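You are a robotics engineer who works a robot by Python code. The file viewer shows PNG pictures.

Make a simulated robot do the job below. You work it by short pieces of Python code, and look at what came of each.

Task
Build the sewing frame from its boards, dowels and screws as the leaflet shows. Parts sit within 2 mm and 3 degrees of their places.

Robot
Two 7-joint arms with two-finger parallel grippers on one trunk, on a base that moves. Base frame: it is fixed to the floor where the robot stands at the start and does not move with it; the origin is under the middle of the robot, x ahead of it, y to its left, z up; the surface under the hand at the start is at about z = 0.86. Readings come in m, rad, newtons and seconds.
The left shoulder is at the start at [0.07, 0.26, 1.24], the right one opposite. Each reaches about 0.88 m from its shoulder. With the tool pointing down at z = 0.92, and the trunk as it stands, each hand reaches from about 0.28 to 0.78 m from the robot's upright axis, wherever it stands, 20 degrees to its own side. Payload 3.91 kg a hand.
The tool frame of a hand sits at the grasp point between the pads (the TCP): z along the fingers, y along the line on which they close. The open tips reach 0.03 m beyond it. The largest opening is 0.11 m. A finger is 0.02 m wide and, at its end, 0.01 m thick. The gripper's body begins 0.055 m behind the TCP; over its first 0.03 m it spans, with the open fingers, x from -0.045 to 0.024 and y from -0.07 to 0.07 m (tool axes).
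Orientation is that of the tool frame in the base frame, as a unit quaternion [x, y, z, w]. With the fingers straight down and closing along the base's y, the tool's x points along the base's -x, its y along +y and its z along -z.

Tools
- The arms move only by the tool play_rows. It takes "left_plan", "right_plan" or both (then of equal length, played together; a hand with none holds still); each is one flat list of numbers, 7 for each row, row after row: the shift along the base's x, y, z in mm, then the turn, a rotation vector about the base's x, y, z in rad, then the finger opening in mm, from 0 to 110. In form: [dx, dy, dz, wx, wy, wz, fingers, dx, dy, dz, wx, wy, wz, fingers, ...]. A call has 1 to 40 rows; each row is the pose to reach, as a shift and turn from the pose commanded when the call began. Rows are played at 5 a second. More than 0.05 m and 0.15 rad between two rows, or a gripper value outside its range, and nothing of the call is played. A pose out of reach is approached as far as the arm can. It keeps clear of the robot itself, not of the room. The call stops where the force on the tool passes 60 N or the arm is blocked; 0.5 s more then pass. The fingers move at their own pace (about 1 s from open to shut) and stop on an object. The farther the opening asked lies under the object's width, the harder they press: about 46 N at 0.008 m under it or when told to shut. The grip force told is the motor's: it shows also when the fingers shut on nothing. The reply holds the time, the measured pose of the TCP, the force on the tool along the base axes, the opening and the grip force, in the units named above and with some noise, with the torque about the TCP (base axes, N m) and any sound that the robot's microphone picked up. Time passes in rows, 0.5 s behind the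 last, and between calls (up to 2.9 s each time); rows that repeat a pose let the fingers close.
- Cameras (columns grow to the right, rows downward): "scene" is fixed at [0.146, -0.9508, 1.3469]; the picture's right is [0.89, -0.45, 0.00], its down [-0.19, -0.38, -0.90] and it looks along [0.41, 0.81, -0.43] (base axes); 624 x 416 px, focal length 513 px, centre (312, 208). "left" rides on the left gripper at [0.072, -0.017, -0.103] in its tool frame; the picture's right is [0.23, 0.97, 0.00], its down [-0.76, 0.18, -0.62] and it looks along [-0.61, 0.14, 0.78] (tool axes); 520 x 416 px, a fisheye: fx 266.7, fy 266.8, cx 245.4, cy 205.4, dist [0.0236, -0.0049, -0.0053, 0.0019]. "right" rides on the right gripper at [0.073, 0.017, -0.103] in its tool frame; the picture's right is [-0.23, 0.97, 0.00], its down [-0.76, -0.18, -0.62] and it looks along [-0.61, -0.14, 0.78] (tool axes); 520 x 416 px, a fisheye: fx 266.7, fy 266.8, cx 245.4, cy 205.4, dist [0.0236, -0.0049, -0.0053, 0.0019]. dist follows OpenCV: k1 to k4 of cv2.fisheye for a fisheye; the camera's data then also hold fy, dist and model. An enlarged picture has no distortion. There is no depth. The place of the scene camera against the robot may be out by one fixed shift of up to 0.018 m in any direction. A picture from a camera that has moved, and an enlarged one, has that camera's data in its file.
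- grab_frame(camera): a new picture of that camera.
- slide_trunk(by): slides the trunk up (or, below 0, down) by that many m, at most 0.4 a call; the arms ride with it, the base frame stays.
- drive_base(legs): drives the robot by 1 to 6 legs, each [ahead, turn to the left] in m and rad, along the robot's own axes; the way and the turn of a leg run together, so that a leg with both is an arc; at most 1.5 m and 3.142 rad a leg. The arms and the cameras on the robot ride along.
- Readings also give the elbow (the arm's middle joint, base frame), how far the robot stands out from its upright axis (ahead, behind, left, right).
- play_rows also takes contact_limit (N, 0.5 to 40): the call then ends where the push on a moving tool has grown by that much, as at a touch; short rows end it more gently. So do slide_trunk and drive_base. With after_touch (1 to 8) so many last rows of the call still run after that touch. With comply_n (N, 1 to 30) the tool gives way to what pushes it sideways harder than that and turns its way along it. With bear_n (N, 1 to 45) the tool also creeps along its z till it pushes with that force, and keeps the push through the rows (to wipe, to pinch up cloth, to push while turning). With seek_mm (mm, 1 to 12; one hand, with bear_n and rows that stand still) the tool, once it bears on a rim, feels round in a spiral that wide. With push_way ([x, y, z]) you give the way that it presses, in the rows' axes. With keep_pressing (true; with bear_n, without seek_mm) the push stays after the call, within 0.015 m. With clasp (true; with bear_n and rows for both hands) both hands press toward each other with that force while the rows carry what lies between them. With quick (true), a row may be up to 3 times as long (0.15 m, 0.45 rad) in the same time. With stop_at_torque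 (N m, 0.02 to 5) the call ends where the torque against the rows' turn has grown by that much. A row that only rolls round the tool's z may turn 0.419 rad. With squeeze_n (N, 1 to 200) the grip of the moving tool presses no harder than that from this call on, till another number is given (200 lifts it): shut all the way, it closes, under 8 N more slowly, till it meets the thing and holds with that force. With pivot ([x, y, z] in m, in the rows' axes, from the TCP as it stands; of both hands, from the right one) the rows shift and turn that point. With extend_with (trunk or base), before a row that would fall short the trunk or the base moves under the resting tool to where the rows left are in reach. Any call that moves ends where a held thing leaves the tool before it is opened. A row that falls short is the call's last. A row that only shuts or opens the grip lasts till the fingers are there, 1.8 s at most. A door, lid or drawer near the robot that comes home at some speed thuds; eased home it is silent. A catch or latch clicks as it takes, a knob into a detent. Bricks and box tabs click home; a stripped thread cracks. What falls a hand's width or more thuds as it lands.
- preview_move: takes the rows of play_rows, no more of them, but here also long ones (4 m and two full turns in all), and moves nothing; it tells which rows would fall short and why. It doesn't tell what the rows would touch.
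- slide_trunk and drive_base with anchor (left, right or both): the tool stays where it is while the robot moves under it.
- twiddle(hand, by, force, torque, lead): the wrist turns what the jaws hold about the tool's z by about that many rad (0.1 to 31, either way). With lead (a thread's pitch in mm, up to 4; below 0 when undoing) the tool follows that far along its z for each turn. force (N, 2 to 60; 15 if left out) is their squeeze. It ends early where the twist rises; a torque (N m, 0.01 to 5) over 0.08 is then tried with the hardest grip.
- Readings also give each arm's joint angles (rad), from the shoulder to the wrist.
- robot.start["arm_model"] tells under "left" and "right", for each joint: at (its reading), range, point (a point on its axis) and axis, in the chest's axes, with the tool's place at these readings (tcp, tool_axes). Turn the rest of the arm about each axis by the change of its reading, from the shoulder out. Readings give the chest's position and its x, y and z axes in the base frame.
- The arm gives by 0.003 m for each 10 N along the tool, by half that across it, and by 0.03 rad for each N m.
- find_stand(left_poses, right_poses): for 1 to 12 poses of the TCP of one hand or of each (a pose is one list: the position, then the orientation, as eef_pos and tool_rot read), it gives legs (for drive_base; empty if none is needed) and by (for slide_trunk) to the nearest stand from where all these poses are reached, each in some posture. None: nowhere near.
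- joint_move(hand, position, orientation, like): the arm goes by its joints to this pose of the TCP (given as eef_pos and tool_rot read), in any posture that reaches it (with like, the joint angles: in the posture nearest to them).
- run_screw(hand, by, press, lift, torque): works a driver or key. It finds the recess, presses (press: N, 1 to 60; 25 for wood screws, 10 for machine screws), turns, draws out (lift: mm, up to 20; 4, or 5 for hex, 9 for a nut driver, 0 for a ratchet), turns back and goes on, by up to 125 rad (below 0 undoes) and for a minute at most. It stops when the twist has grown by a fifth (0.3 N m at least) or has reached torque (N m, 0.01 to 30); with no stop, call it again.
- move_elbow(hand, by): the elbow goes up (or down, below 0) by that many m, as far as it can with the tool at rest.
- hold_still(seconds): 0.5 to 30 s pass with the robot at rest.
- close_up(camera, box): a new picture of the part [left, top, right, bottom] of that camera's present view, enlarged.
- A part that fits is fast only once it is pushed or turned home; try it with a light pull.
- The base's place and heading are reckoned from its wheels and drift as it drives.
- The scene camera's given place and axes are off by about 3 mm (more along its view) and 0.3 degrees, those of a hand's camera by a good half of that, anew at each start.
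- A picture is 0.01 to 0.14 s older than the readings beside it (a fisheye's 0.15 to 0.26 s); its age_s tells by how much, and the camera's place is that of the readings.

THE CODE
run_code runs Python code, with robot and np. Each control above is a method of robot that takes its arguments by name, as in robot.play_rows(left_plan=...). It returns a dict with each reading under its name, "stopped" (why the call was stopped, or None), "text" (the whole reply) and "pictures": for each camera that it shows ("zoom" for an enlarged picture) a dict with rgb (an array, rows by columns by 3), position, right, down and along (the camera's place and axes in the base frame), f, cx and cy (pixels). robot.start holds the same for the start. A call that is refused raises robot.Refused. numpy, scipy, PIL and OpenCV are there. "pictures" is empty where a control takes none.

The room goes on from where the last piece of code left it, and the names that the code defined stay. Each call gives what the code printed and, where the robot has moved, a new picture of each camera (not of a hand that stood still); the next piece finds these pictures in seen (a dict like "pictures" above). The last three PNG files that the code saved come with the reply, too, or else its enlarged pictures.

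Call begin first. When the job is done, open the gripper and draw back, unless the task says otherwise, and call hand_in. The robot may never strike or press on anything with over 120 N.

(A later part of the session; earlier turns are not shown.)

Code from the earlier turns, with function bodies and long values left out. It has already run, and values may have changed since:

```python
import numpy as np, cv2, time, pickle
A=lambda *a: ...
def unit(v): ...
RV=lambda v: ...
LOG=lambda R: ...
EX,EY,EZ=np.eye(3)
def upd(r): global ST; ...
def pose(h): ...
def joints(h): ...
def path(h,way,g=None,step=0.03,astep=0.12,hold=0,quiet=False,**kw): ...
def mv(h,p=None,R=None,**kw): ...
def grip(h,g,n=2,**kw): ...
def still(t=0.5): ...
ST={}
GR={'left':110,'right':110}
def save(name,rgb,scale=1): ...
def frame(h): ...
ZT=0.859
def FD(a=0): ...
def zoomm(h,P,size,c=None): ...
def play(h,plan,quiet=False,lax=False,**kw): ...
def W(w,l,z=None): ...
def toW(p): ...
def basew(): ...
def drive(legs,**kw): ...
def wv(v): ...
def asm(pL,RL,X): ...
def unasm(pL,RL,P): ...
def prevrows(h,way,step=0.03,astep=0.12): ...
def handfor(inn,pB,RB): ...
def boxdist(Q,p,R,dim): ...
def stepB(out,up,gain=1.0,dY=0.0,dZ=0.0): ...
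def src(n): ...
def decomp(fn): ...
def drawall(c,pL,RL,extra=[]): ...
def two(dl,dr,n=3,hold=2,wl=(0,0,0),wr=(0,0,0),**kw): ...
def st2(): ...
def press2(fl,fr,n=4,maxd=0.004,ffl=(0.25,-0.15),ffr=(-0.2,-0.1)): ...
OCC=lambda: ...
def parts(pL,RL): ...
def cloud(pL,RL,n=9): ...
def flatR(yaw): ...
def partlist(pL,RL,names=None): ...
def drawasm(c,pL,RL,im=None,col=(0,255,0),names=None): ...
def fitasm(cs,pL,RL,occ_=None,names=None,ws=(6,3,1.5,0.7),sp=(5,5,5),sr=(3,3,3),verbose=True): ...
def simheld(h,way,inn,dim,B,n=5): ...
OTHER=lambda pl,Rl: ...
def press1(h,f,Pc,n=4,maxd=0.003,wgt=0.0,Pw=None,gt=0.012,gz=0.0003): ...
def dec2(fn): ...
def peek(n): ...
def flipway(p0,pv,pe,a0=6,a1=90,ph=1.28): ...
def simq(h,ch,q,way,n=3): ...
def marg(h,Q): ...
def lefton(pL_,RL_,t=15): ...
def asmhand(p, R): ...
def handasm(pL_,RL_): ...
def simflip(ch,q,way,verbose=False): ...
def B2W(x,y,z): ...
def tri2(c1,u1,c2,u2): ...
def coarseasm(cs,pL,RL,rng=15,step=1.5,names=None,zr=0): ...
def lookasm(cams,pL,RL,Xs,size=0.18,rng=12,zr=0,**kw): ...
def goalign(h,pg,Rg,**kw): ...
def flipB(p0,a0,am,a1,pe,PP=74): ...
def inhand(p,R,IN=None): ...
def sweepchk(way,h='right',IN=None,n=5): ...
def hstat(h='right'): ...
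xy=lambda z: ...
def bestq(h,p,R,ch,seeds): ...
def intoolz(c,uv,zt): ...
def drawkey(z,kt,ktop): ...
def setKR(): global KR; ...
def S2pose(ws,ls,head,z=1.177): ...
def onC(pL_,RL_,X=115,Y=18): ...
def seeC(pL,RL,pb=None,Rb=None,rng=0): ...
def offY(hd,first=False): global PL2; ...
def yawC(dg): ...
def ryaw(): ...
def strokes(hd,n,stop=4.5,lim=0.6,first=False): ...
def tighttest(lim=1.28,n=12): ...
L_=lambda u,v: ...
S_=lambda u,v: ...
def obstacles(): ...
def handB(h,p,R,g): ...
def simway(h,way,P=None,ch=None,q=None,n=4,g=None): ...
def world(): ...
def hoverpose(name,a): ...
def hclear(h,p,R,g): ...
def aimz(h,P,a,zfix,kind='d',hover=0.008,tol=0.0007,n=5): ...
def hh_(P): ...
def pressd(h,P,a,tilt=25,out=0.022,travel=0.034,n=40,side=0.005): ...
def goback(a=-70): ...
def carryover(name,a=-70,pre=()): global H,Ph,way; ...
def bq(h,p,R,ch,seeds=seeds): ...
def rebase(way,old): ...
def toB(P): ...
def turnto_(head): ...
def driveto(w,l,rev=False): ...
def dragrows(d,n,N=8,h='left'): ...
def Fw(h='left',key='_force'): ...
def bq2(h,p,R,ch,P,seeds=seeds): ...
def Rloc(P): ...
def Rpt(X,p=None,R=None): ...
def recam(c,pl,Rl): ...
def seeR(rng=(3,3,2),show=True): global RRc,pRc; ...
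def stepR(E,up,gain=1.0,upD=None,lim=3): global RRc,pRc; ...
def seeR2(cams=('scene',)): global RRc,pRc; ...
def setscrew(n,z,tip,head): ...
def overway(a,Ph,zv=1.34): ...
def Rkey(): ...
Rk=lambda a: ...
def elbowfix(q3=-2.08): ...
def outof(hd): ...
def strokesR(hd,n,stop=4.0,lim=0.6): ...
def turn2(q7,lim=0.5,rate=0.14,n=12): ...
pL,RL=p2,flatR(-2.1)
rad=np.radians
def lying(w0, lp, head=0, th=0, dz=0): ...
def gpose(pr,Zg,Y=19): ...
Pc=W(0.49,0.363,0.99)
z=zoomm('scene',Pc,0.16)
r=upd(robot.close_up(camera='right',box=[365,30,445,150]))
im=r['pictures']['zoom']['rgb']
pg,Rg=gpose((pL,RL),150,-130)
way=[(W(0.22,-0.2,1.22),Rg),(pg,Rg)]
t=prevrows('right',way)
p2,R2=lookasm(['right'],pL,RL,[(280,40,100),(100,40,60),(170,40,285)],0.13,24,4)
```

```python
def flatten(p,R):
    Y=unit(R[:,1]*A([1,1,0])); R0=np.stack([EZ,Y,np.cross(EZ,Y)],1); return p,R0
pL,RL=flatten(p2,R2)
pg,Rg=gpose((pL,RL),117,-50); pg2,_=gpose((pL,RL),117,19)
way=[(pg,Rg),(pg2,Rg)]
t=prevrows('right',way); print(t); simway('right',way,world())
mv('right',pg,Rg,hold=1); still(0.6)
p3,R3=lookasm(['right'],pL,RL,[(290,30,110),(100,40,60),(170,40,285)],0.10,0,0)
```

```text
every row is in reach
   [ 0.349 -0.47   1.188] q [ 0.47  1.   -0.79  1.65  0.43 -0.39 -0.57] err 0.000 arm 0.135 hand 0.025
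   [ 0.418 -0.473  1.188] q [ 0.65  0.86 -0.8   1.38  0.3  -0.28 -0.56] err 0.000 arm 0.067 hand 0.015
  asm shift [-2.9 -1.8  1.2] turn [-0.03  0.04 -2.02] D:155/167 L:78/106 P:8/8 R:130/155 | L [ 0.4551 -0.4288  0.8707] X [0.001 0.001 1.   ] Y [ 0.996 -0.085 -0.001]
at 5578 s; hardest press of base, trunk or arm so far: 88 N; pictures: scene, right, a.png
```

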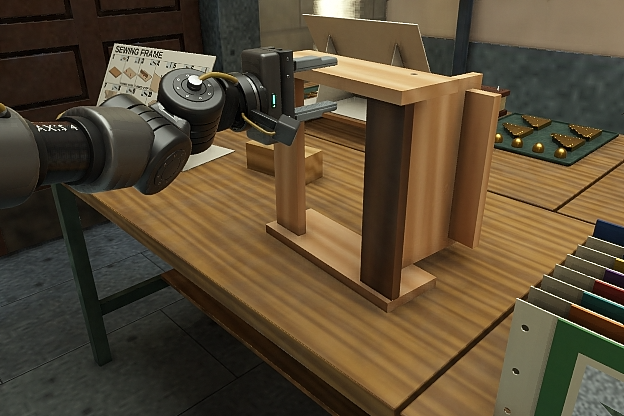

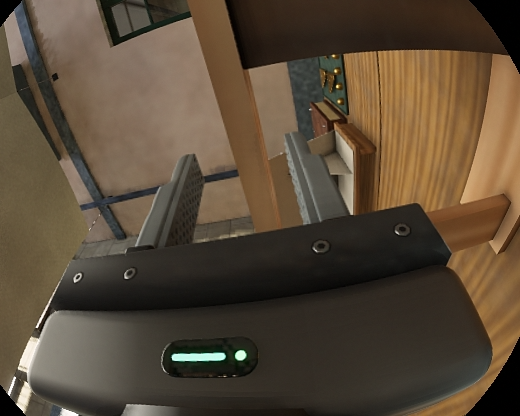

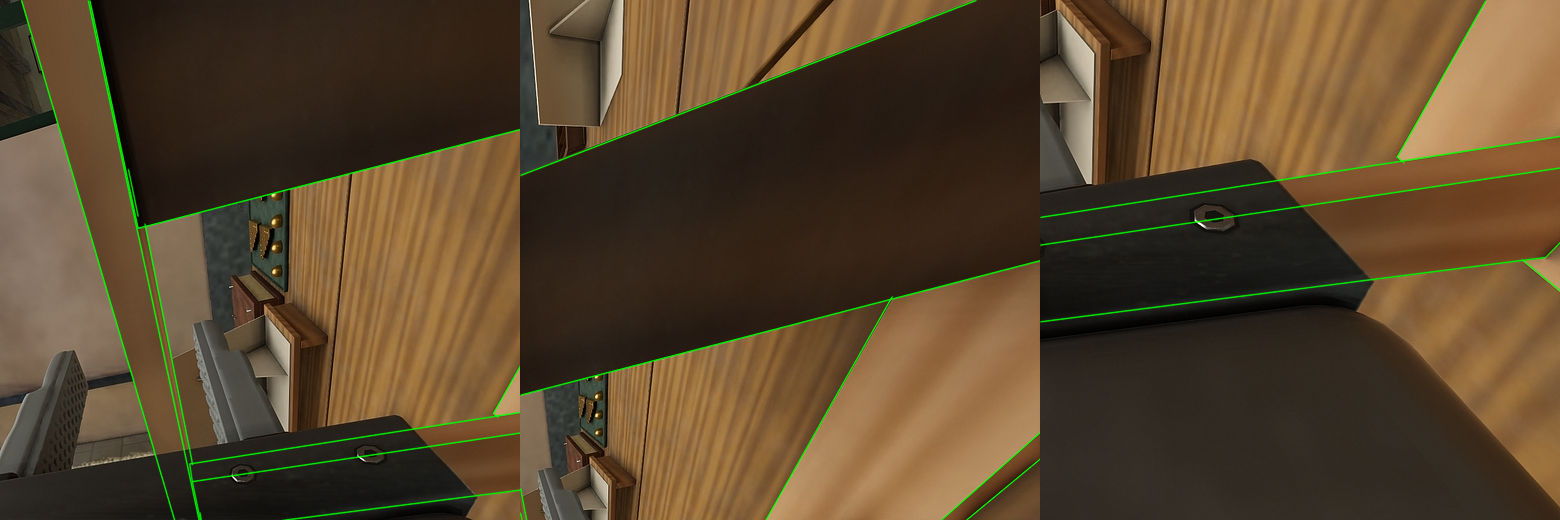

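```python
pL,RL=flatten(p3,R3); pL[2]=0.869
pg,Rg=gpose((pL,RL),117,-40); pg2,_=gpose((pL,RL),117,20)
mv('right',pg,Rg)
r=mv('right',pg2,Rg,step=0.006,hold=1,contact_limit=6)
print(r['stopped'],Fw('right'))
grip('right',24,2); still(0.4); print(Fw('right'))
grip('right',0,4,squeeze_n=200)
hstat('right'); st2()
```

```text
None [ 0.2 -0.4 -0.1]
Traceback (most recent call last):
  File "code568", line 6, in <module>
    grip('right',24,2); still(0.4); print(Fw('right'))
                        ~~~~~^^^^^
Refused: 0.4 is not a number from 0.5 to 30
at 5583 s; hardest press of base, trunk or arm so far: 88 N; pictures: scene, right
```

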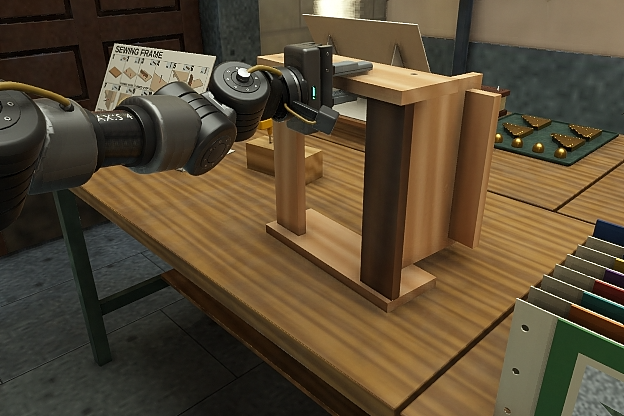

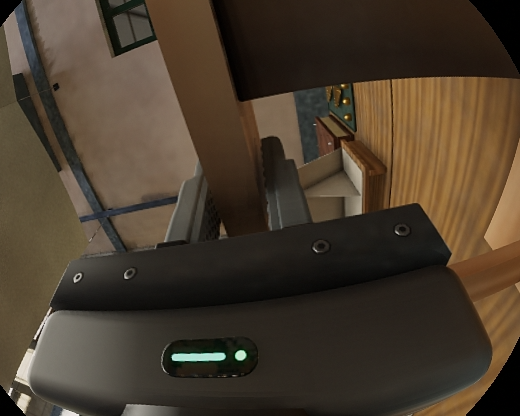

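```python
still(0.5); print(Fw('right'))
grip('right',0,4,squeeze_n=200)
hstat('right'); st2()
peek('held'); peek('handasm'); peek('handfor'); peek('sweepchk')
```

```text
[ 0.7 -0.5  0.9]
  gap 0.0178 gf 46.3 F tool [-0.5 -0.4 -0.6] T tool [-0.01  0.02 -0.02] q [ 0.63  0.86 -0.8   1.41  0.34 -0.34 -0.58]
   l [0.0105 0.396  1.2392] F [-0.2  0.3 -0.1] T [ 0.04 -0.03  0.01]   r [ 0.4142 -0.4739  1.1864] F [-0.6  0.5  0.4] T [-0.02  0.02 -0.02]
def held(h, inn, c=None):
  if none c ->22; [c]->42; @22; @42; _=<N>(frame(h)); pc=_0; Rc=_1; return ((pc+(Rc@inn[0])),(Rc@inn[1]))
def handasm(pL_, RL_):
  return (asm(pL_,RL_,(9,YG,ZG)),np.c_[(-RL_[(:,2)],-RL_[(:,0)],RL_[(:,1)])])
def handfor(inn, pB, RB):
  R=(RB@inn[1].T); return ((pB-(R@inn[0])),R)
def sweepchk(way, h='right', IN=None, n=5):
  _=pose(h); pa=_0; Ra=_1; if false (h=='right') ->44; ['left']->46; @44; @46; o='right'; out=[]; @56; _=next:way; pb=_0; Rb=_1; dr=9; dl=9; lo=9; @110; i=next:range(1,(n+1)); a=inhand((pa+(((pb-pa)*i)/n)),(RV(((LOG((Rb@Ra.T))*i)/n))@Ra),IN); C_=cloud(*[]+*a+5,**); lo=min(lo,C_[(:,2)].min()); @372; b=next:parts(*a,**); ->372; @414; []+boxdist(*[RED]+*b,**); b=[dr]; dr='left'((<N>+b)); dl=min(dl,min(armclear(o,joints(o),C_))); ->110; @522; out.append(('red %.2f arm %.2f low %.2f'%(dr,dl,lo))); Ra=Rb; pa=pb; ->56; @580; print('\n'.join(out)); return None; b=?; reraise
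at 5586 s; hardest press of base, trunk or arm so far: 88 N; pictures: scene, right
```

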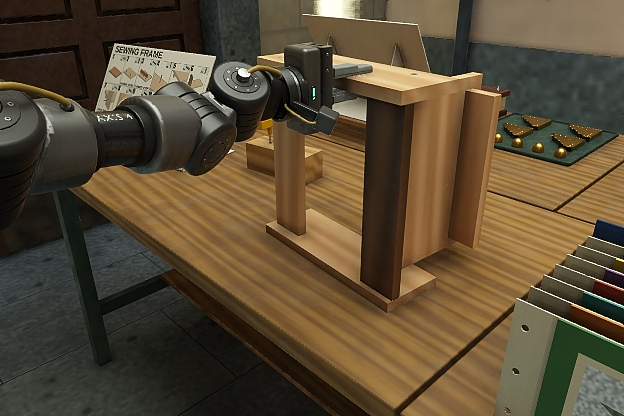

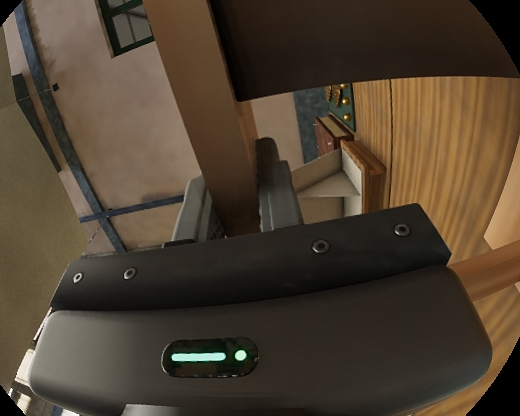

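```python
ph,Rh=pose('right'); INa=(Rh.T@(pL-ph),Rh.T@RL); ph0,Rh0=ph.copy(),Rh.copy()
def now_():
    p,R=pose('right'); return p+R@INa[0],R@INa[1]
def rs():
    still(0.5); p,R=pose('right')
    print('  ',toW(p).round(4),'rot',np.degrees(wv(LOG(R@Rh0.T))).round(2),'F',wv(A(ST['right_mean force'])).round(1),'T',wv(A(ST['right_wrist_torque'])).round(2),'gap',ST['right_finger_gap'])
for i in range(4):
    r=play('right',[0,0,0.75,*(-RL[:,2]*0.004),0, 0,0,1.5,*(-RL[:,2]*0.008),0]); rs()
    if r['stopped']: break
```

```text
[ 0.4142 -0.4739  1.1864] rot [0. 0. 0.] F [-1.4  0.6 -2.2] T [-0.02  0.34 -0.04] gap 0.0178
   [ 0.415  -0.4733  1.1859] rot [ 0.25  0.07 -0.11] F [-1.7  1.5 -7. ] T [0.17 0.64 0.  ] gap 0.0178
   [ 0.4151 -0.4733  1.186 ] rot [ 0.11 -0.02 -0.11] F [-1.9  0.9 -9.2] T [0.21 0.95 0.03] gap 0.0178
   [ 0.416  -0.4758  1.1871] rot [ 0.05  0.22 -0.  ] F [ -2.4   1.6 -11.3] T [0.18 1.3  0.04] gap 0.0178
at 5590 s; hardest press of base, trunk or arm so far: 88 N; pictures: scene
```

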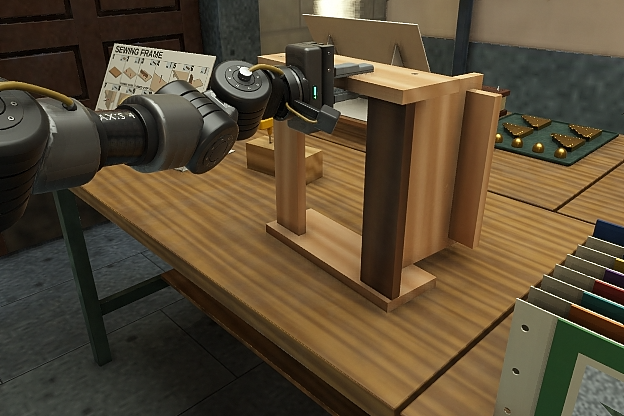

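```python
for i in range(7):
    k=0.004 if i<3 else 0.0
    r=play('right',[0,0,1,*(-RL[:,2]*k/2),0, 0,0,2,*(-RL[:,2]*k),0]); rs()
    if r['stopped']: break
```

```text
[ 0.4177 -0.4749  1.187 ] rot [0.23 0.25 0.18] F [ -0.8   2.6 -17.2] T [0.23 1.37 0.11] gap 0.0179
   [ 0.4177 -0.4754  1.1874] rot [ 0.11  0.56 -0.12] F [ -0.4   0.1 -22.3] T [ 0.15  1.46 -0.03] gap 0.0179
   [ 0.4178 -0.4753  1.1898] rot [-0.11  0.61  0.11] F [  0.2  -0.  -23.8] T [ 0.02  1.57 -0.02] gap 0.0179
   [ 0.417  -0.4752  1.1913] rot [-0.2   0.16  0.11] F [ -0.2  -0.  -24.5] T [-0.08  1.39 -0.03] gap 0.0179
   [ 0.4172 -0.4757  1.1929] rot [-0.09  0.43  0.18] F [  0.1  -0.5 -24.3] T [-0.15  1.28  0.06] gap 0.0179
   [ 0.4173 -0.4747  1.1922] rot [ 0.3   1.46 -0.12] F [ -0.2  -0.1 -24.5] T [0.08 1.82 0.04] gap 0.0179
   [ 0.4182 -0.4744  1.1939] rot [0.07 1.21 0.29] F [ -0.1   0.2 -24.5] T [0.3  2.09 0.05] gap 0.0179
at 5599 s; hardest press of base, trunk or arm so far: 88 N; pictures: scene, right
```

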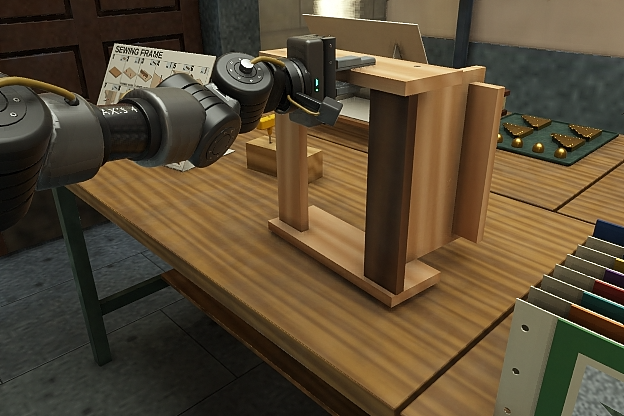

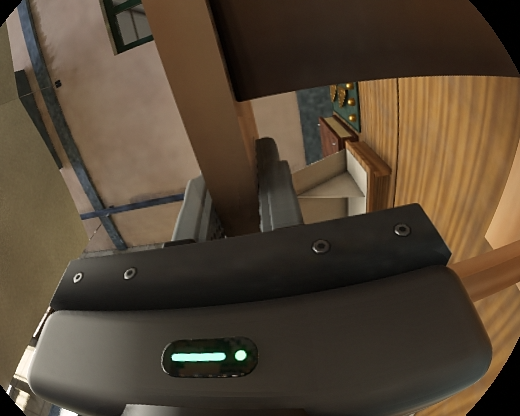

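```python
W0,LP=0.34,-0.275
goal=lying(W0,LP,0,0,0.001)
pG,RGo=handfor(INa,*goal)
print(toW(pG),np.degrees(wv(LOG(RGo@Rh0.T))))
O=obstacles()
def asmclear(pr,O=O):
    return min(boxdist(O,*b) for b in partlist(*pr).values())
for s in np.linspace(0,1,6):
    p=ph0+(pG-ph0)*s+EZ*0.022; R=RV(LOG(RGo@Rh0.T)*s)@Rh0
    print(round(asmclear((p+R@INa[0],R@INa[1])),3),end=' ')
print([round(asmclear(lying(W0,LP,0,t)),3) for t in range(0,91,15)])
way=[(ph0+EZ*0.022,Rh0),(pG+EZ*0.022,RGo)]
print(prevrows('right',way)); simway('right',way,O)
rs(); rs()
```

```text
[ 0.3596 -0.1583  1.1864] [-0.     -0.      4.8698]
0.132 0.094 0.094 0.107 0.117 0.05 [np.float64(0.05), np.float64(0.064), np.float64(0.071), np.float64(0.084), np.float64(0.101), np.float64(0.119), np.float64(0.138)]
every row is in reach
   [ 0.414 -0.474  1.208] q [ 0.64  0.89 -0.78  1.48  0.32 -0.4  -0.58] err 0.000 arm 0.459 hand 0.399
   [ 0.36  -0.158  1.208] q [ 0.65  0.35 -1.03  1.76  0.93 -0.73 -1.36] err 0.000 arm 0.380 hand 0.275
   [ 0.4182 -0.4765  1.1983] rot [-0.63 -0.51  0.41] F [  0.2  -0.2 -23.7] T [-0.19  0.91 -0.04] gap 0.0179
   [ 0.4172 -0.4761  1.1975] rot [-0.59 -0.58  0.36] F [  0.1  -0.3 -24.4] T [-0.08  1.28 -0.06] gap 0.0179
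at 5603 s; hardest press of base, trunk or arm so far: 88 N; pictures: scene, right
```

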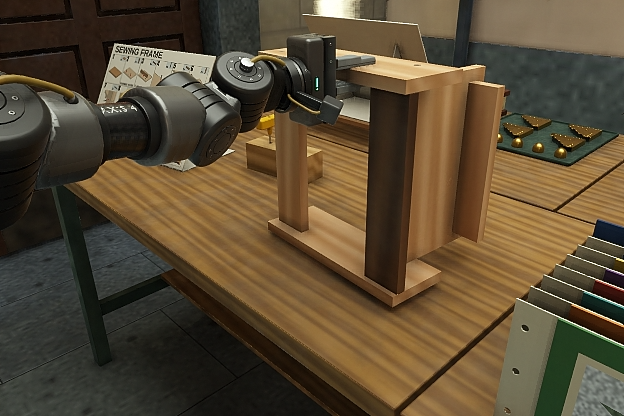

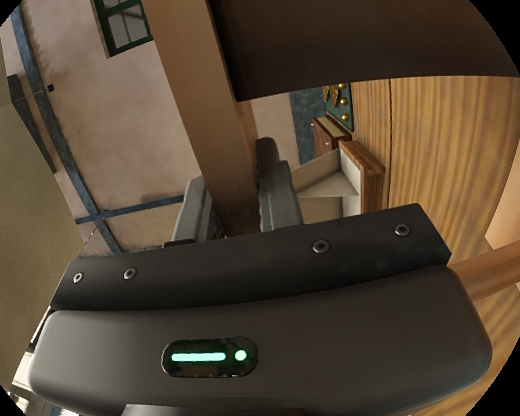

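```python
def smooth(d,w=(0,0,0),n=20,hold=0,h='right',**kw):
    rows=[]
    for i in range(1,n+hold+1):
        s=0.5-0.5*np.cos(np.pi*min(1,i/n)); rows+=[float(x) for x in list(A(d)*1000*s)+list(A(w)*s)]+[GR[h]]
    return play(h,rows,**kw)
r=smooth(EZ*0.012,n=8,hold=1)
for i in range(6): rs()
```

```text
[ 0.4167 -0.4761  1.2059] rot [-0.18  1.15 -0.05] F [ -0.2   0.  -24.2] T [ 0.19  2.26 -0.04] gap 0.0179
   [ 0.4164 -0.4761  1.2057] rot [-0.04  1.53 -0.  ] F [ -0.3   0.4 -24.6] T [0.22 1.87 0.05] gap 0.0179
   [ 0.4165 -0.4757  1.2071] rot [-0.06  1.12  0.29] F [  0.1   0.5 -23.8] T [0.01 1.35 0.16] gap 0.0179
   [ 0.416 -0.476  1.209] rot [-0.27  0.41  0.58] F [  0.2   0.1 -24. ] T [-0.16  0.88  0.12] gap 0.0179
   [ 0.4164 -0.4756  1.2102] rot [-0.49 -0.42  0.41] F [  0.1   0.2 -23.9] T [-0.26  0.75  0.02] gap 0.0179
   [ 0.4166 -0.4759  1.2098] rot [-0.56 -0.76  0.29] F [  0.    0.  -24.3] T [-0.11  1.19 -0.03] gap 0.0179
at 5611 s; hardest press of base, trunk or arm so far: 88 N; pictures: scene, right
```

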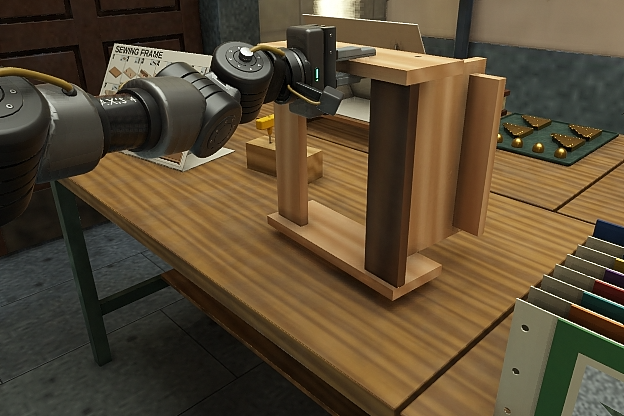

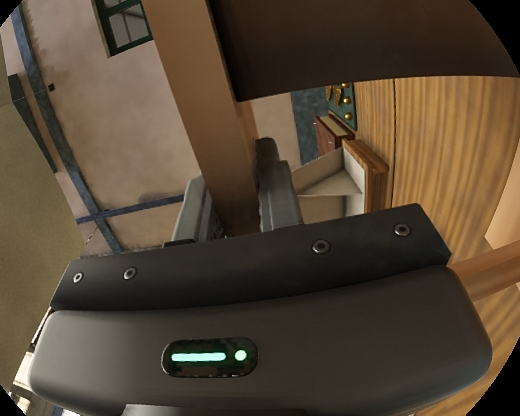

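```python
cur=W(0.4165,-0.476,1.208)
d=(pG-cur)*A([1,1,0])
r=smooth(d,EZ*rad(4.6),n=36,hold=0); print(r['stopped'],toW(pose('right')[0]),Fw('right'),wv(A(ST['right_wrist_torque'])))
assert not r['stopped']
r=smooth(-EZ*0.019,n=8); print(r['stopped'],toW(pose('right')[0]),Fw('right'),wv(A(ST['right_wrist_torque'])))
for i in range(8):
    if Fw('right')[2]>-12: break
    r=smooth(-EZ*0.0015,n=2); print(toW(pose('right')[0]),Fw('right'),wv(A(ST['right_wrist_torque'])).round(2))
rs()
```

```text
None [ 0.3599 -0.156   1.2121] [ -2.5  -0.9 -24.9] [-0.3005  2.2345  0.    ]
None [ 0.3605 -0.1566  1.1942] [  1.8   0.2 -24.6] [-0.0036  1.2492  0.03  ]
[ 0.3599 -0.156   1.193 ] [  1.8   0.2 -22.9] [-0.06  1.25  0.04]
[ 0.3611 -0.157   1.1914] [  1.5  -0.2 -23.8] [-0.04  1.23  0.01]
[ 0.3571 -0.1561  1.1947] [  1.9   0.8 -23.9] [-0.01  1.3   0.  ]
[ 0.3579 -0.155   1.1919] [  1.8   0.7 -23.8] [0.01 1.27 0.04]
[ 0.3575 -0.1551  1.1926] [  1.3   0.1 -23.4] [-0.08  1.24  0.  ]
[ 0.3576 -0.1556  1.1909] [  2.5   0.4 -23.5] [0.08 1.19 0.09]
[ 0.3568 -0.1578  1.1878] [ -1.   -0.4 -24. ] [-0.13  1.79 -0.04]
[ 0.3563 -0.1582  1.1875] [  0.4   0.1 -22.9] [-0.1   1.66 -0.05]
   [ 0.3561 -0.1582  1.1875] rot [-0.02 -2.44  4.75] F [ -0.6  -0.5 -23.4] T [-0.02  1.67 -0.03] gap 0.0179
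at 5632 s; hardest press of base, trunk or arm so far: 88 N; pictures: scene, right
```

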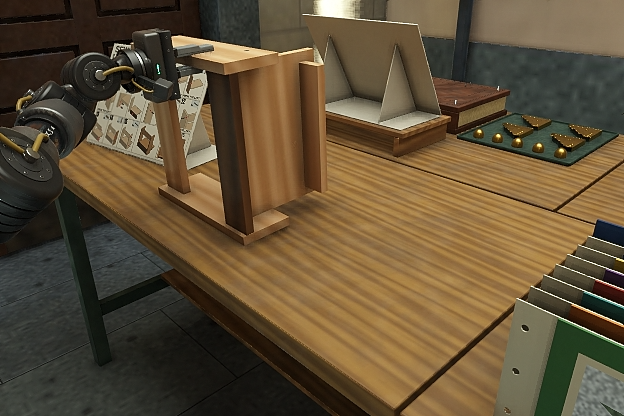

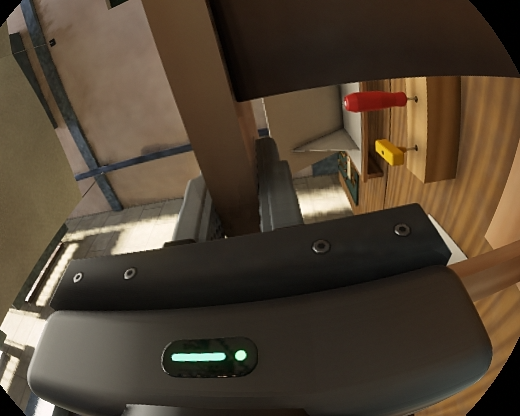

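```python
r=smooth(FD()*0.012-EZ*0.001,FD(90)*rad(2.2),n=10,hold=1); rs()
for i in range(10):
    F=A(ST['right_mean force']); T=A(ST['right_wrist_torque'])
    if np.linalg.norm(F)<3 and np.linalg.norm(T)<0.3: break
    r=smooth(F*0.00015*0.5,T*0.03*0.4,n=3,hold=1); rs()
```

```text
[ 0.3682 -0.1565  1.1868] rot [ 0.23 -0.62  4.96] F [ -0.1  -0.1 -20.7] T [0.13 1.72 0.02] gap 0.0179
   [ 0.3691 -0.1575  1.1857] rot [ 0.16 -0.37  4.98] F [  2.    1.  -16.9] T [-0.04  1.24  0.06] gap 0.0179
   [ 0.369  -0.1575  1.1857] rot [ 0.25 -0.21  5.02] F [  3.1  -0.8 -12.3] T [-0.01  1.02  0.28] gap 0.0178
   [ 0.3689 -0.1575  1.1857] rot [ 0.25 -0.21  5.02] F [  3.3  -0.3 -13.5] T [-0.03  0.36 -0.01] gap 0.0178
   [ 0.3689 -0.1575  1.1857] rot [ 0.25 -0.21  5.02] F [  3.7  -0.6 -10.8] T [ 0.1   0.24 -0.02] gap 0.0178
   [ 0.3687 -0.1574  1.1857] rot [ 0.25 -0.21  5.02] F [ 1.7 -0.8 -7.7] T [0.18 0.51 0.35] gap 0.0179
   [ 0.3695 -0.1559  1.1863] rot [ 0.25 -0.21  5.02] F [ 2.6 -0.4 -3.5] T [-0.17 -0.07 -0.89] gap 0.0179
   [ 0.3682 -0.1561  1.1856] rot [ 0.27 -0.1   4.68] F [ 2.4 -2.  -2.8] T [-0.07 -0.07 -0.3 ] gap 0.0179
   [ 0.368  -0.156   1.1856] rot [ 0.27 -0.1   4.68] F [ 2.  -1.3 -2.5] T [0.01 0.08 0.23] gap 0.0179
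   [ 0.3679 -0.156   1.1856] rot [ 0.27 -0.1   4.68] F [ 1.8 -0.9 -2.5] T [0.21 0.01 1.  ] gap 0.0179
   [ 0.3677 -0.1562  1.1856] rot [ 0.21 -0.15  4.98] F [0.7 1.5 0.2] T [-0.19 -0.01 -0.88] gap 0.0179
at 5649 s; hardest press of base, trunk or arm so far: 88 N; pictures: scene, right, left
```

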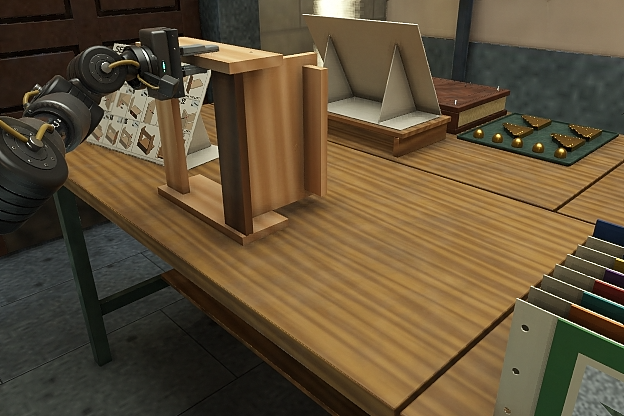

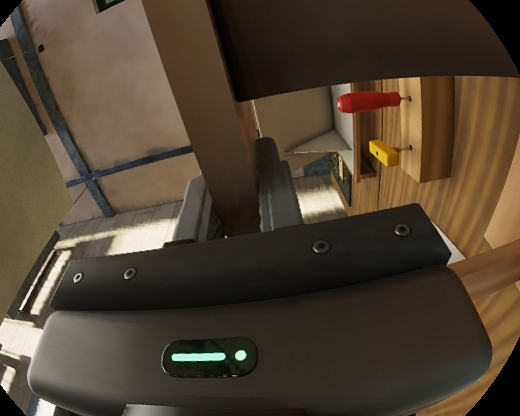

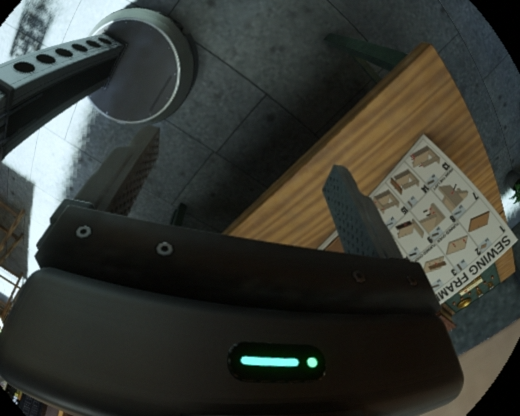

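```python
pL,RL=flatten(*now_()); pL[2]=0.869
print(toW(pL),wv(RL[:,1]))
grip('right',26,3); still(0.5); print(Fw('right'),toW(pose('right')[0]))
grip('right',50,3); still(0.5); print(Fw('right'),toW(pose('right')[0]))
pg,Rg=gpose((pL,RL),117,-60); pg1,_=gpose((pL,RL),222,-60); pg2,_=gpose((pL,RL),222,20)
way=[(pg,Rg),(pg1,Rg),(pg2,Rg)]
print(prevrows('right',way)); q=simway('right',way,world())
mv('right',pg,Rg,step=0.012,hold=1); still(0.6)
p3,R3=lookasm(['right'],pL,RL,[(290,30,110),(100,40,60),(170,40,285)],0.11,0,0)
```

```text
[ 0.4053 -0.1066  0.869 ] [1.     0.0018 0.    ]
[-3.   0.8  7.1] [ 0.3687 -0.1563  1.1839]
[-0.4 -0.9  1.1] [ 0.3705 -0.1573  1.1836]
every row is in reach
   [ 0.289 -0.155  1.187] q [ 0.51  0.36 -1.09  1.94  1.13 -0.68 -1.54] err 0.000 arm 0.084 hand 0.011
   [ 0.289 -0.05   1.187] q [ 0.54  0.08 -1.14  1.76  1.23 -0.61 -1.7 ] err 0.000 arm 0.145 hand 0.034
   [ 0.369 -0.05   1.187] q [ 0.67  0.07 -1.07  1.49  0.99 -0.62 -1.41] err 0.000 arm 0.065 hand 0.015
  asm shift [ 0.1 -1.2  1. ] turn [-0.03  0.18 -0.26] C:12/23 D:179/189 L:120/145 R:125/212 | L [ 0.4053 -0.1078  0.87  ] X [0.003 0.001 1.   ] Y [ 1.    -0.003 -0.003]
at 5657 s; hardest press of base, trunk or arm so far: 88 N; pictures: scene, right, a.png
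```

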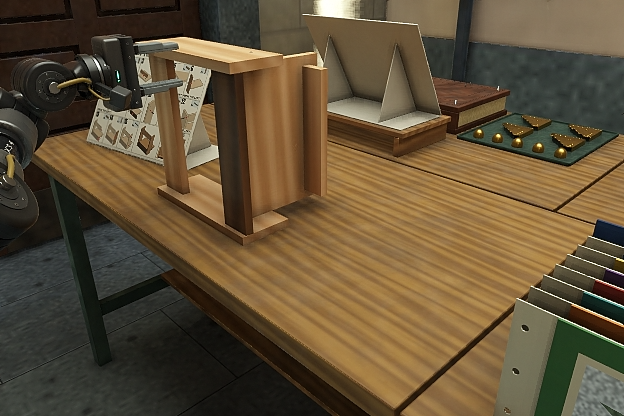

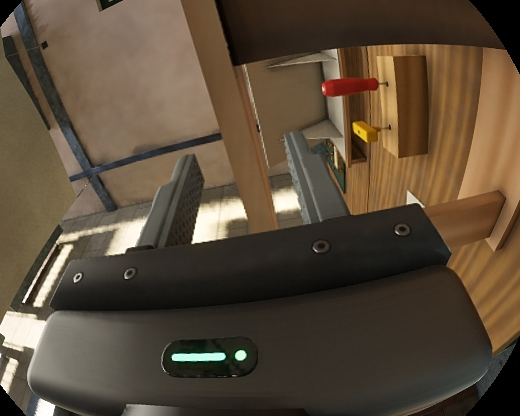

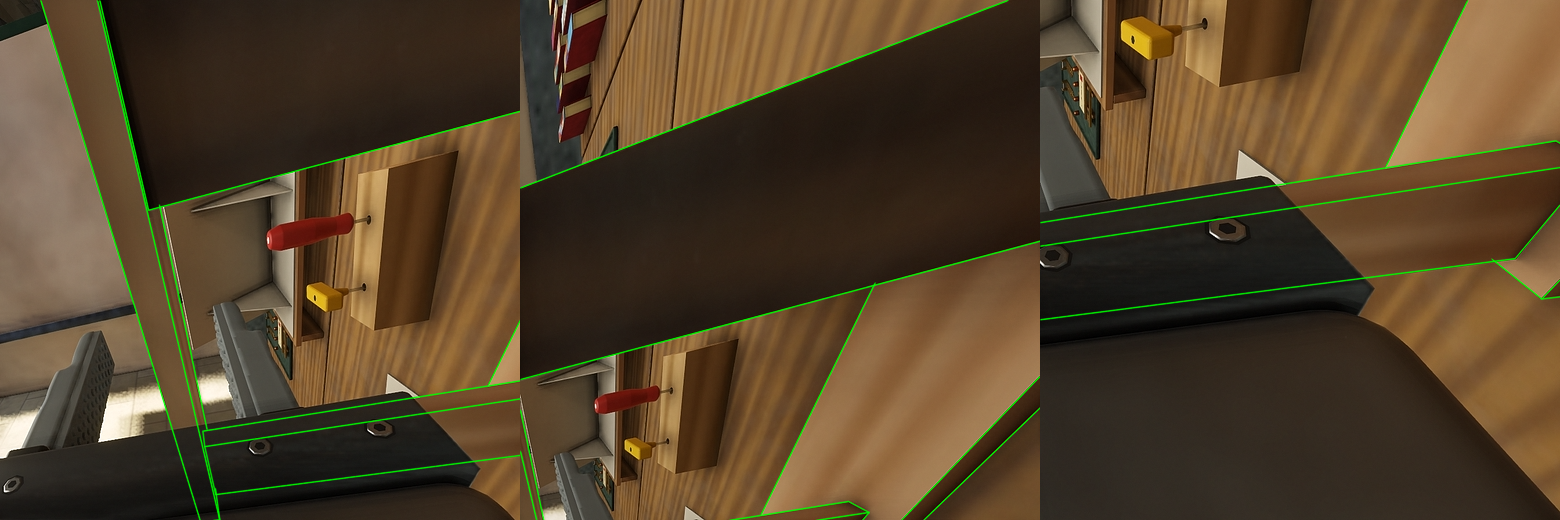

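```python
pL,RL=flatten((pL+p3)/2,R3); pL[2]=0.869
pg1,Rg=gpose((pL,RL),222,-50); pg2,_=gpose((pL,RL),222,20)
pg1[2]=pg2[2]=1.186
mv('right',pg1,Rg,step=0.02,hold=1); print(joints('right'),toW(pose('right')[0]),toW(pg1))
r=mv('right',pg2,Rg,step=0.006,hold=1,contact_limit=5)
print(r['stopped'],Fw('right'),toW(pose('right')[0]),toW(pg2))
assert not r['stopped']
grip('right',24,2); still(0.5); print(Fw('right'))
grip('right',0,4,squeeze_n=200)
hstat('right'); st2()
ph0,Rh0=pose('right'); INa=(Rh0.T@(pL-ph0),Rh0.T@RL)
PV=asm(pL,RL,(0,56,0)); PV[2]=ZT+0.001; YA=RL[:,1].copy()
print(unasm(pL,RL,ph0),toW(PV))
def hp(th): Q=RV(YA*rad(th)); return PV+Q@(ph0-PV),Q@Rh0
way=[hp(t) for t in range(5,91,5)]
print(prevrows('right',way,step=0.05,astep=0.15)); simway('right',way[2::3],obstacles())
```

```text
[ 0.557  0.07  -1.121  1.716  1.199 -0.613 -1.665] [ 0.3014 -0.0499  1.1877] [ 0.299  -0.0499  1.186 ]
None [-0.7 -0.6  0. ] [ 0.3673 -0.0501  1.1859] [ 0.369  -0.0501  1.186 ]
[-0.3  0.1 -0.8]
  gap 0.0176 gf 45.9 F tool [-0.7 -2.7  1. ] T tool [0.21 0.01 0.01] q [ 0.66  0.06 -1.07  1.48  1.   -0.62 -1.42]
   l [0.0112 0.397  1.2383] F [-0.1 -0.   0.1] T [ 0.01 -0.01  0.  ]   r [ 0.3668 -0.0491  1.1872] F [1.  0.7 2.7] T [ 0.01 -0.21 -0.01]
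[327.2     17.7931 222.9839] [ 0.4044 -0.2722  0.86  ]
every row is in reach
   [ 0.367 -0.141  1.234] q [ 0.64  0.26 -0.9   1.75  0.85 -0.74 -1.17] err 0.000 arm 0.367 hand 0.259
   [ 0.366 -0.243  1.255] q [ 0.58  0.49 -0.71  1.87  0.54 -0.78 -0.67] err 0.000 arm 0.388 hand 0.289
   [ 0.366 -0.346  1.249] q [ 0.49  0.69 -0.52  1.84  0.25 -0.65 -0.11] err 0.000 arm 0.421 hand 0.334
   [ 0.366 -0.444  1.217] q [ 0.38  0.81 -0.37  1.69  0.11 -0.39  0.31] err 0.000 arm 0.463 hand 0.387
   [ 0.365 -0.53   1.16 ] q [ 0.32  0.82 -0.27  1.41  0.05 -0.08  0.59] err 0.000 arm 0.495 hand 0.435
   [ 0.365 -0.599  1.083] q [ 0.4   0.75 -0.23  0.97 -0.03  0.3   0.77] err 0.000 arm 0.520 hand 0.460
at 5665 s; hardest press of base, trunk or arm so far: 88 N; pictures: scene, right
```

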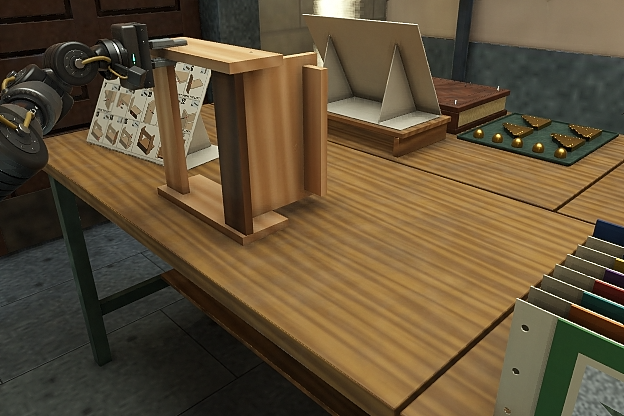

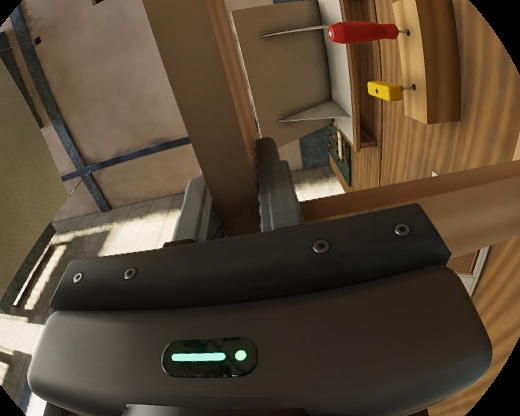

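```python
pv_in=Rh0.T@(PV-ph0)
def theta(): return float(np.degrees(LOG(pose('right')[1]@Rh0.T)@YA))
def rs2():
    still(0.5); p,R=pose('right'); pv=p+R@pv_in
    e=LOG(R@hp(theta())[1].T)
    print('  th %.1f'%theta(),'pivot',(wv(pv-PV)*1000).round(1),'off',np.degrees(wv(e)).round(1)[1:],'F',wv(A(ST['right_mean force'])).round(1),'T',wv(A(ST['right_wrist_torque'])).round(2),'gap',ST['right_finger_gap'],'q',joints('right').round(2)[[1,3,4]])
def tstep(dth,n=6,Ft=-11,kz=0.00008,extra=(0,0,0),wx=(0,0,0)):
    p,R=pose('right'); pv=p+R@pv_in; Fz=ST['right_mean force'][2] if 'right_mean force' in ST else ST['right_force'][2]
    dz=float(np.clip((Fz-Ft)*kz,-0.0012,0.0012)); rows=[]
    for i in range(1,n+2):
        s=0.5-0.5*np.cos(np.pi*min(1,i/n)); w=YA*rad(dth)*s
        d=RV(w)@(p-pv)+pv-p+(EZ*dz+A(extra))*s
        rows+=[float(x) for x in list(d*1000)+list(w+A(wx)*s)]+[0]
    r=play('right',rows); rs2(); assert not r['stopped'] and np.linalg.norm(ST['right_mean force'])<30
    return r
rs2()
tstep(0,3); tstep(0.5,3); tstep(1,3); tstep(2,4); r=tstep(3,5)
```

```text
th 0.0 pivot [-0.1  0.   0. ] off [0. 0.] F [1.1 0.9 2.9] T [-0.02 -0.16 -0.03] gap 0.0176 q [0.06 1.48 1.  ]
  th 0.0 pivot [-0.1  0.   0. ] off [0. 0.] F [1.3 1.1 0.5] T [ 0.04 -0.22  0.02] gap 0.0176 q [0.06 1.48 1.  ]
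  th -0.0 pivot [-0.2 -0.1 -0.4] off [0.3 0.4] F [ 0.1  3.2 -5.4] T [-0.09 -0.18  0.13] gap 0.0176 q [0.07 1.5  0.99]
  th 0.9 pivot [-0.1 -0.4 -0.4] off [0.5 0.7] F [ 0.3  3.9 -6.9] T [-0.06 -0.1   0.42] gap 0.0176 q [0.09 1.52 0.97]
  th 2.9 pivot [ 0.8 -0.8 -0.5] off [0.4 0.8] F [ 0.2  4.1 -6.5] T [-0.06 -0.05  0.4 ] gap 0.0176 q [0.11 1.57 0.96]
  th 6.1 pivot [ 0.5 -0.2 -0.2] off [0.3 0.7] F [ 0.7  3.6 -7.1] T [-0.01 -0.25  0.45] gap 0.0176 q [0.15 1.62 0.93]
at 5674 s; hardest press of base, trunk or arm so far: 88 N; pictures: scene, right
```

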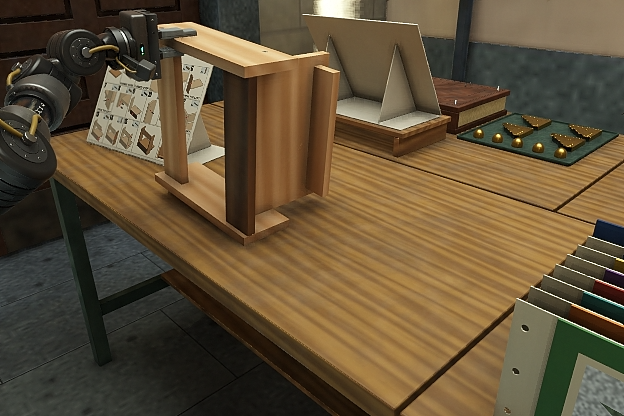

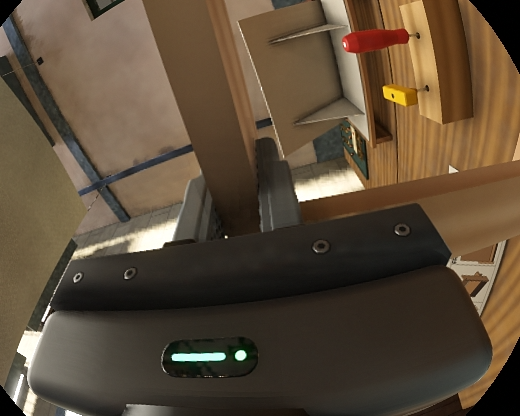

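```python
for i in range(8):
    r=tstep(5,7,Ft=-7,kz=0.00006)
    if np.linalg.norm(ST['right_wrist_torque'])>1.3: break
```

```text
th 11.3 pivot [-0.2 -1.  -0.1] off [0.7 0.7] F [  1.6   1.3 -11.7] T [0.1  0.01 0.28] gap 0.0176 q [0.21 1.7  0.87]
  th 16.5 pivot [ 0.  -1.2 -0.6] off [0.6 0.6] F [  1.7  -0.2 -16.4] T [0.2  0.15 0.27] gap 0.0176 q [0.28 1.77 0.79]
  th 21.6 pivot [-1.8  1.2 -0.7] off [0.7 0.4] F [  0.6   0.5 -12.1] T [0.09 0.33 0.1 ] gap 0.0176 q [0.35 1.82 0.71]
  th 26.4 pivot [-1.  -2.1 -0.9] off [0.7 0.3] F [ -0.    1.3 -12.4] T [0.26 0.25 0.11] gap 0.0176 q [0.43 1.86 0.6 ]
  th 31.5 pivot [-2.7  0.2 -0.6] off [0.6 0.4] F [  1.5   1.1 -14.7] T [0.22 0.26 0.13] gap 0.0176 q [0.51 1.88 0.48]
  th 36.5 pivot [-3.  -0.7 -1.6] off [0.6 0.3] F [  1.7   1.3 -17.6] T [0.21 0.3  0.07] gap 0.0176 q [0.58 1.89 0.38]
  th 41.4 pivot [-2.4 -0.7 -0.6] off [0.6 0.1] F [  1.    1.2 -13.3] T [0.33 0.13 0.04] gap 0.0176 q [0.64 1.87 0.27]
  th 46.7 pivot [-2.3  0.1 -1.4] off [ 0.6 -0.1] F [  1.4   1.  -12.8] T [0.25 0.2  0.04] gap 0.0176 q [0.7  1.84 0.21]
at 5693 s; hardest press of base, trunk or arm so far: 88 N; pictures: scene, right
```

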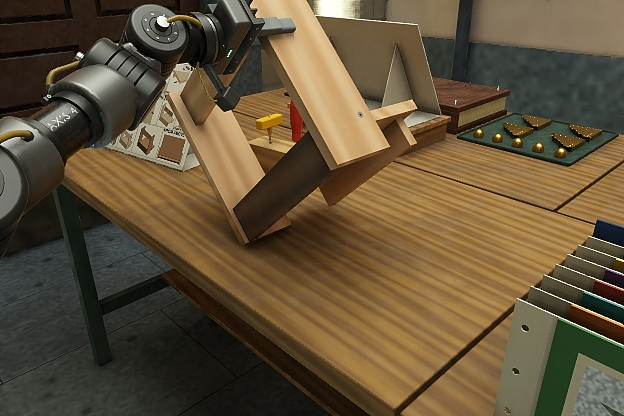

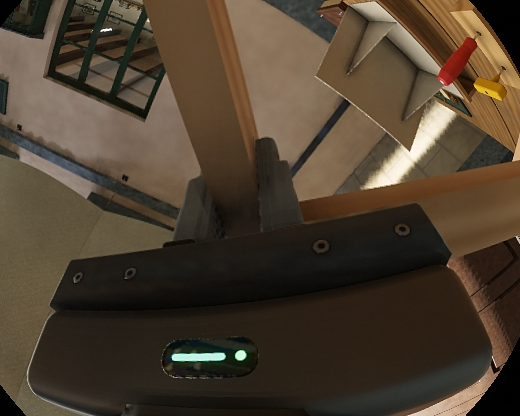

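```python
for i in range(8):
    d=min(5,86-theta())
    if d<0.8: break
    r=tstep(d,7,Ft=-11,kz=0.00006)
    if np.linalg.norm(ST['right_wrist_torque'])>1.3: break
```

```text
th 51.7 pivot [-2.7  0.2 -1.1] off [ 0.7 -0.1] F [  1.    2.  -14.3] T [0.37 0.14 0.02] gap 0.0176 q [0.75 1.8  0.15]
  th 56.7 pivot [-3.6  0.4 -0.9] off [0.5 0.3] F [  0.4   1.6 -13.2] T [0.4  0.31 0.04] gap 0.0176 q [0.79 1.74 0.1 ]
  th 61.8 pivot [-3.2  0.1 -2.2] off [0.6 0.2] F [  0.6   1.5 -13.2] T [0.4  0.37 0.05] gap 0.0176 q [0.81 1.67 0.07]
  th 66.7 pivot [-2.9  0.6 -0.9] off [ 0.7 -0.1] F [  0.7   1.3 -12.3] T [ 0.34  0.19 -0.09] gap 0.0176 q [0.82 1.59 0.05]
  th 71.8 pivot [-2.3 -0.7 -2.9] off [0.5 0.1] F [-0.7 -0.1 -9.9] T [0.65 0.38 0.11] gap 0.0176 q [0.82 1.49 0.04]
  th 76.5 pivot [-2.8 -1.4 -2.5] off [0.4 0.3] F [-1.5 -0.2 -8.5] T [0.95 0.54 0.32] gap 0.0176 q [0.81 1.38 0.02]
  th 81.6 pivot [-3.3 -0.9 -2.4] off [0.3 0.4] F [ -0.6   2.  -10.8] T [1.02 0.51 0.34] gap 0.0176 q [ 0.79  1.25 -0.  ]
  th 85.8 pivot [-2.6 -1.6 -3.1] off [0.2 0.2] F [-1.4 -0.6 -8.1] T [0.95 0.52 0.32] gap 0.0176 q [ 0.77  1.13 -0.03]
at 5712 s; hardest press of base, trunk or arm so far: 88 N; pictures: scene, right
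```

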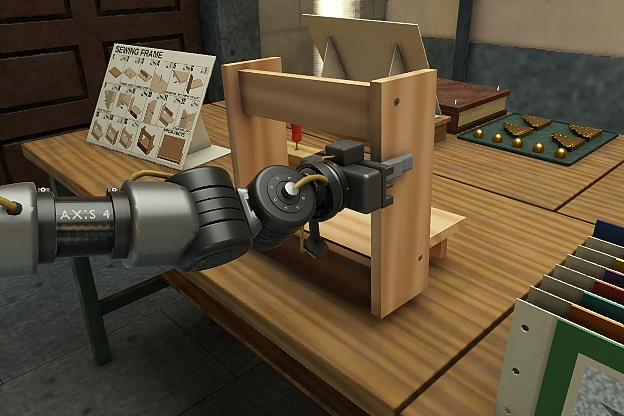

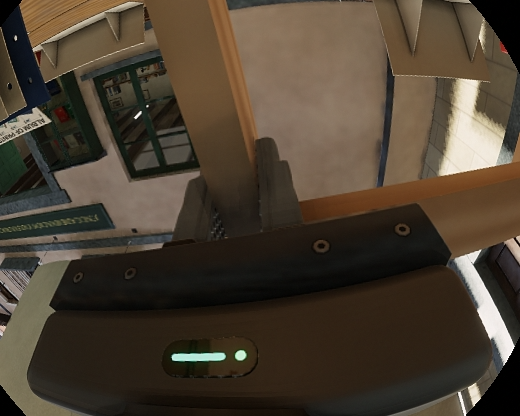

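```python
r=tstep(0,4,Ft=-8,kz=0,wx=YA*rad(0.8))
for i in range(8):
    r=tstep(0.8,4,kz=0)
    if ST['right_mean force'][2]>-3 or theta()>91.5: break
```

```text
th 85.9 pivot [-3.  -0.  -2.7] off [0.2 0.2] F [-1.5 -0.3 -9.6] T [0.6  0.58 0.29] gap 0.0176 q [ 0.77  1.13 -0.03]
  th 86.7 pivot [-2.   0.2 -3.2] off [ 0.3 -0. ] F [-1.  -1.3 -9.2] T [0.7  0.49 0.24] gap 0.0176 q [ 0.76  1.1  -0.03]
  th 87.5 pivot [-1.6 -0.7 -3.1] off [0.3 0.2] F [-1.5 -1.9 -8.7] T [0.72 0.61 0.31] gap 0.0176 q [ 0.76  1.07 -0.04]
  th 88.4 pivot [-2.7  0.9 -3.9] off [0.3 0.2] F [-1.1 -1.2 -9.3] T [0.66 0.57 0.27] gap 0.0176 q [ 0.75  1.04 -0.04]
  th 89.1 pivot [-2.7  0.8 -2.7] off [0.2 0.4] F [ -1.1  -0.1 -10.2] T [0.59 0.42 0.36] gap 0.0176 q [ 0.75  1.02 -0.05]
  th 89.7 pivot [-0.8  0.4 -3.8] off [-0.   0.4] F [-0.8  1.8 -7. ] T [0.24 0.21 0.61] gap 0.0176 q [ 0.74  0.98 -0.05]
  th 89.9 pivot [-0.9  1.3 -2.6] off [-0.1  0.5] F [-0.4  5.8  2. ] T [-0.1   0.35  0.48] gap 0.0176 q [ 0.74  0.96 -0.06]
at 5724 s; hardest press of base, trunk or arm so far: 88 N; pictures: scene, right
```

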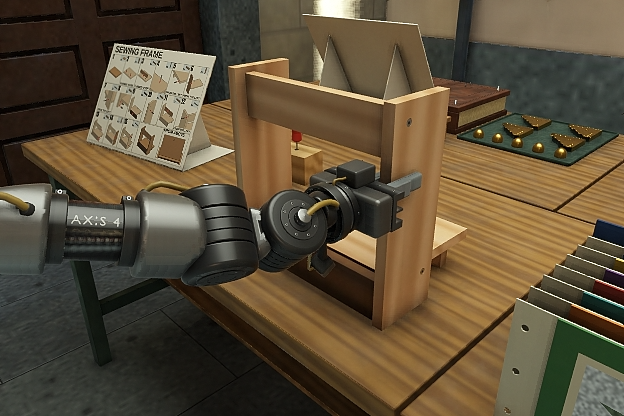

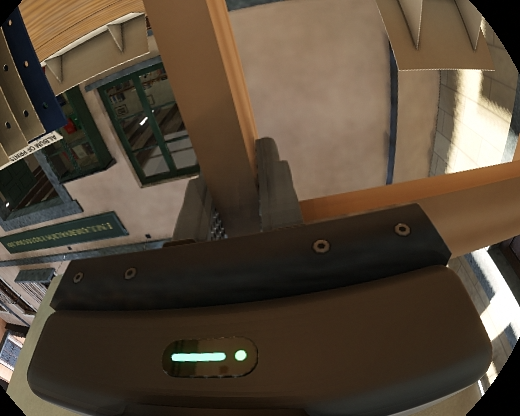

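```python
r=smooth(FD(90)*0.0008,n=2,hold=1); rs2()
pU,RU=now_()
grip('right',26,3); still(0.5); print(Fw('right'),toW(pose('right')[0]))
grip('right',50,3); still(0.5); print(Fw('right'),toW(pose('right')[0]))
p,R=pose('right')
way=[(p-R[:,2]*0.08+EZ*0.002,R),(p-R[:,2]*0.14+EZ*0.02,R)]
t=prevrows('right',way); print(t); assert t.startswith('every')
r=path('right',way,step=0.012,hold=1); print(r['stopped'],Fw('right'))
still(0.6)
Y=unit(RU[:,1]*A([1,1,0])); RL=np.stack([np.cross(Y,EZ),Y,EZ],1); pL=pU.copy(); pL[2]=ZT+0.001+0.165
print(toW(pU),toW(pL))
pL,RL=lookasm(['right'],pL,RL,[(300,20,280),(300,30,100),(100,40,280)],0.13,8,2)
```

```text
th 89.8 pivot [-0.4  1.  -3. ] off [-0.1  0.4] F [-1.4  5.2  1.7] T [-0.1   0.35  0.57] gap 0.0176 q [ 0.74  0.96 -0.06]
[-0.   0.3 -0.5] [ 0.3663 -0.5993  1.0805]
[-0.2  0.5  0.4] [ 0.3666 -0.5996  1.0804]
every row is in reach
None [1.  0.2 0.2]
[ 0.4042 -0.2797  1.022 ] [ 0.4042 -0.2797  1.025 ]
  coarse [-2.5 -1.3 -0.5]
  asm shift [-0.2 -0.6 -0.9] turn [-0.1   0.02  0.04] C:525/646 D:16/45 L:101/157 P:145/151 R:350/435 | L [ 0.4015 -0.2817  1.0236] X [ 0.005 -1.     0.002] Y [ 1.     0.005 -0.   ]
at 5733 s; hardest press of base, trunk or arm so far: 88 N; pictures: scene, right, a.png
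```

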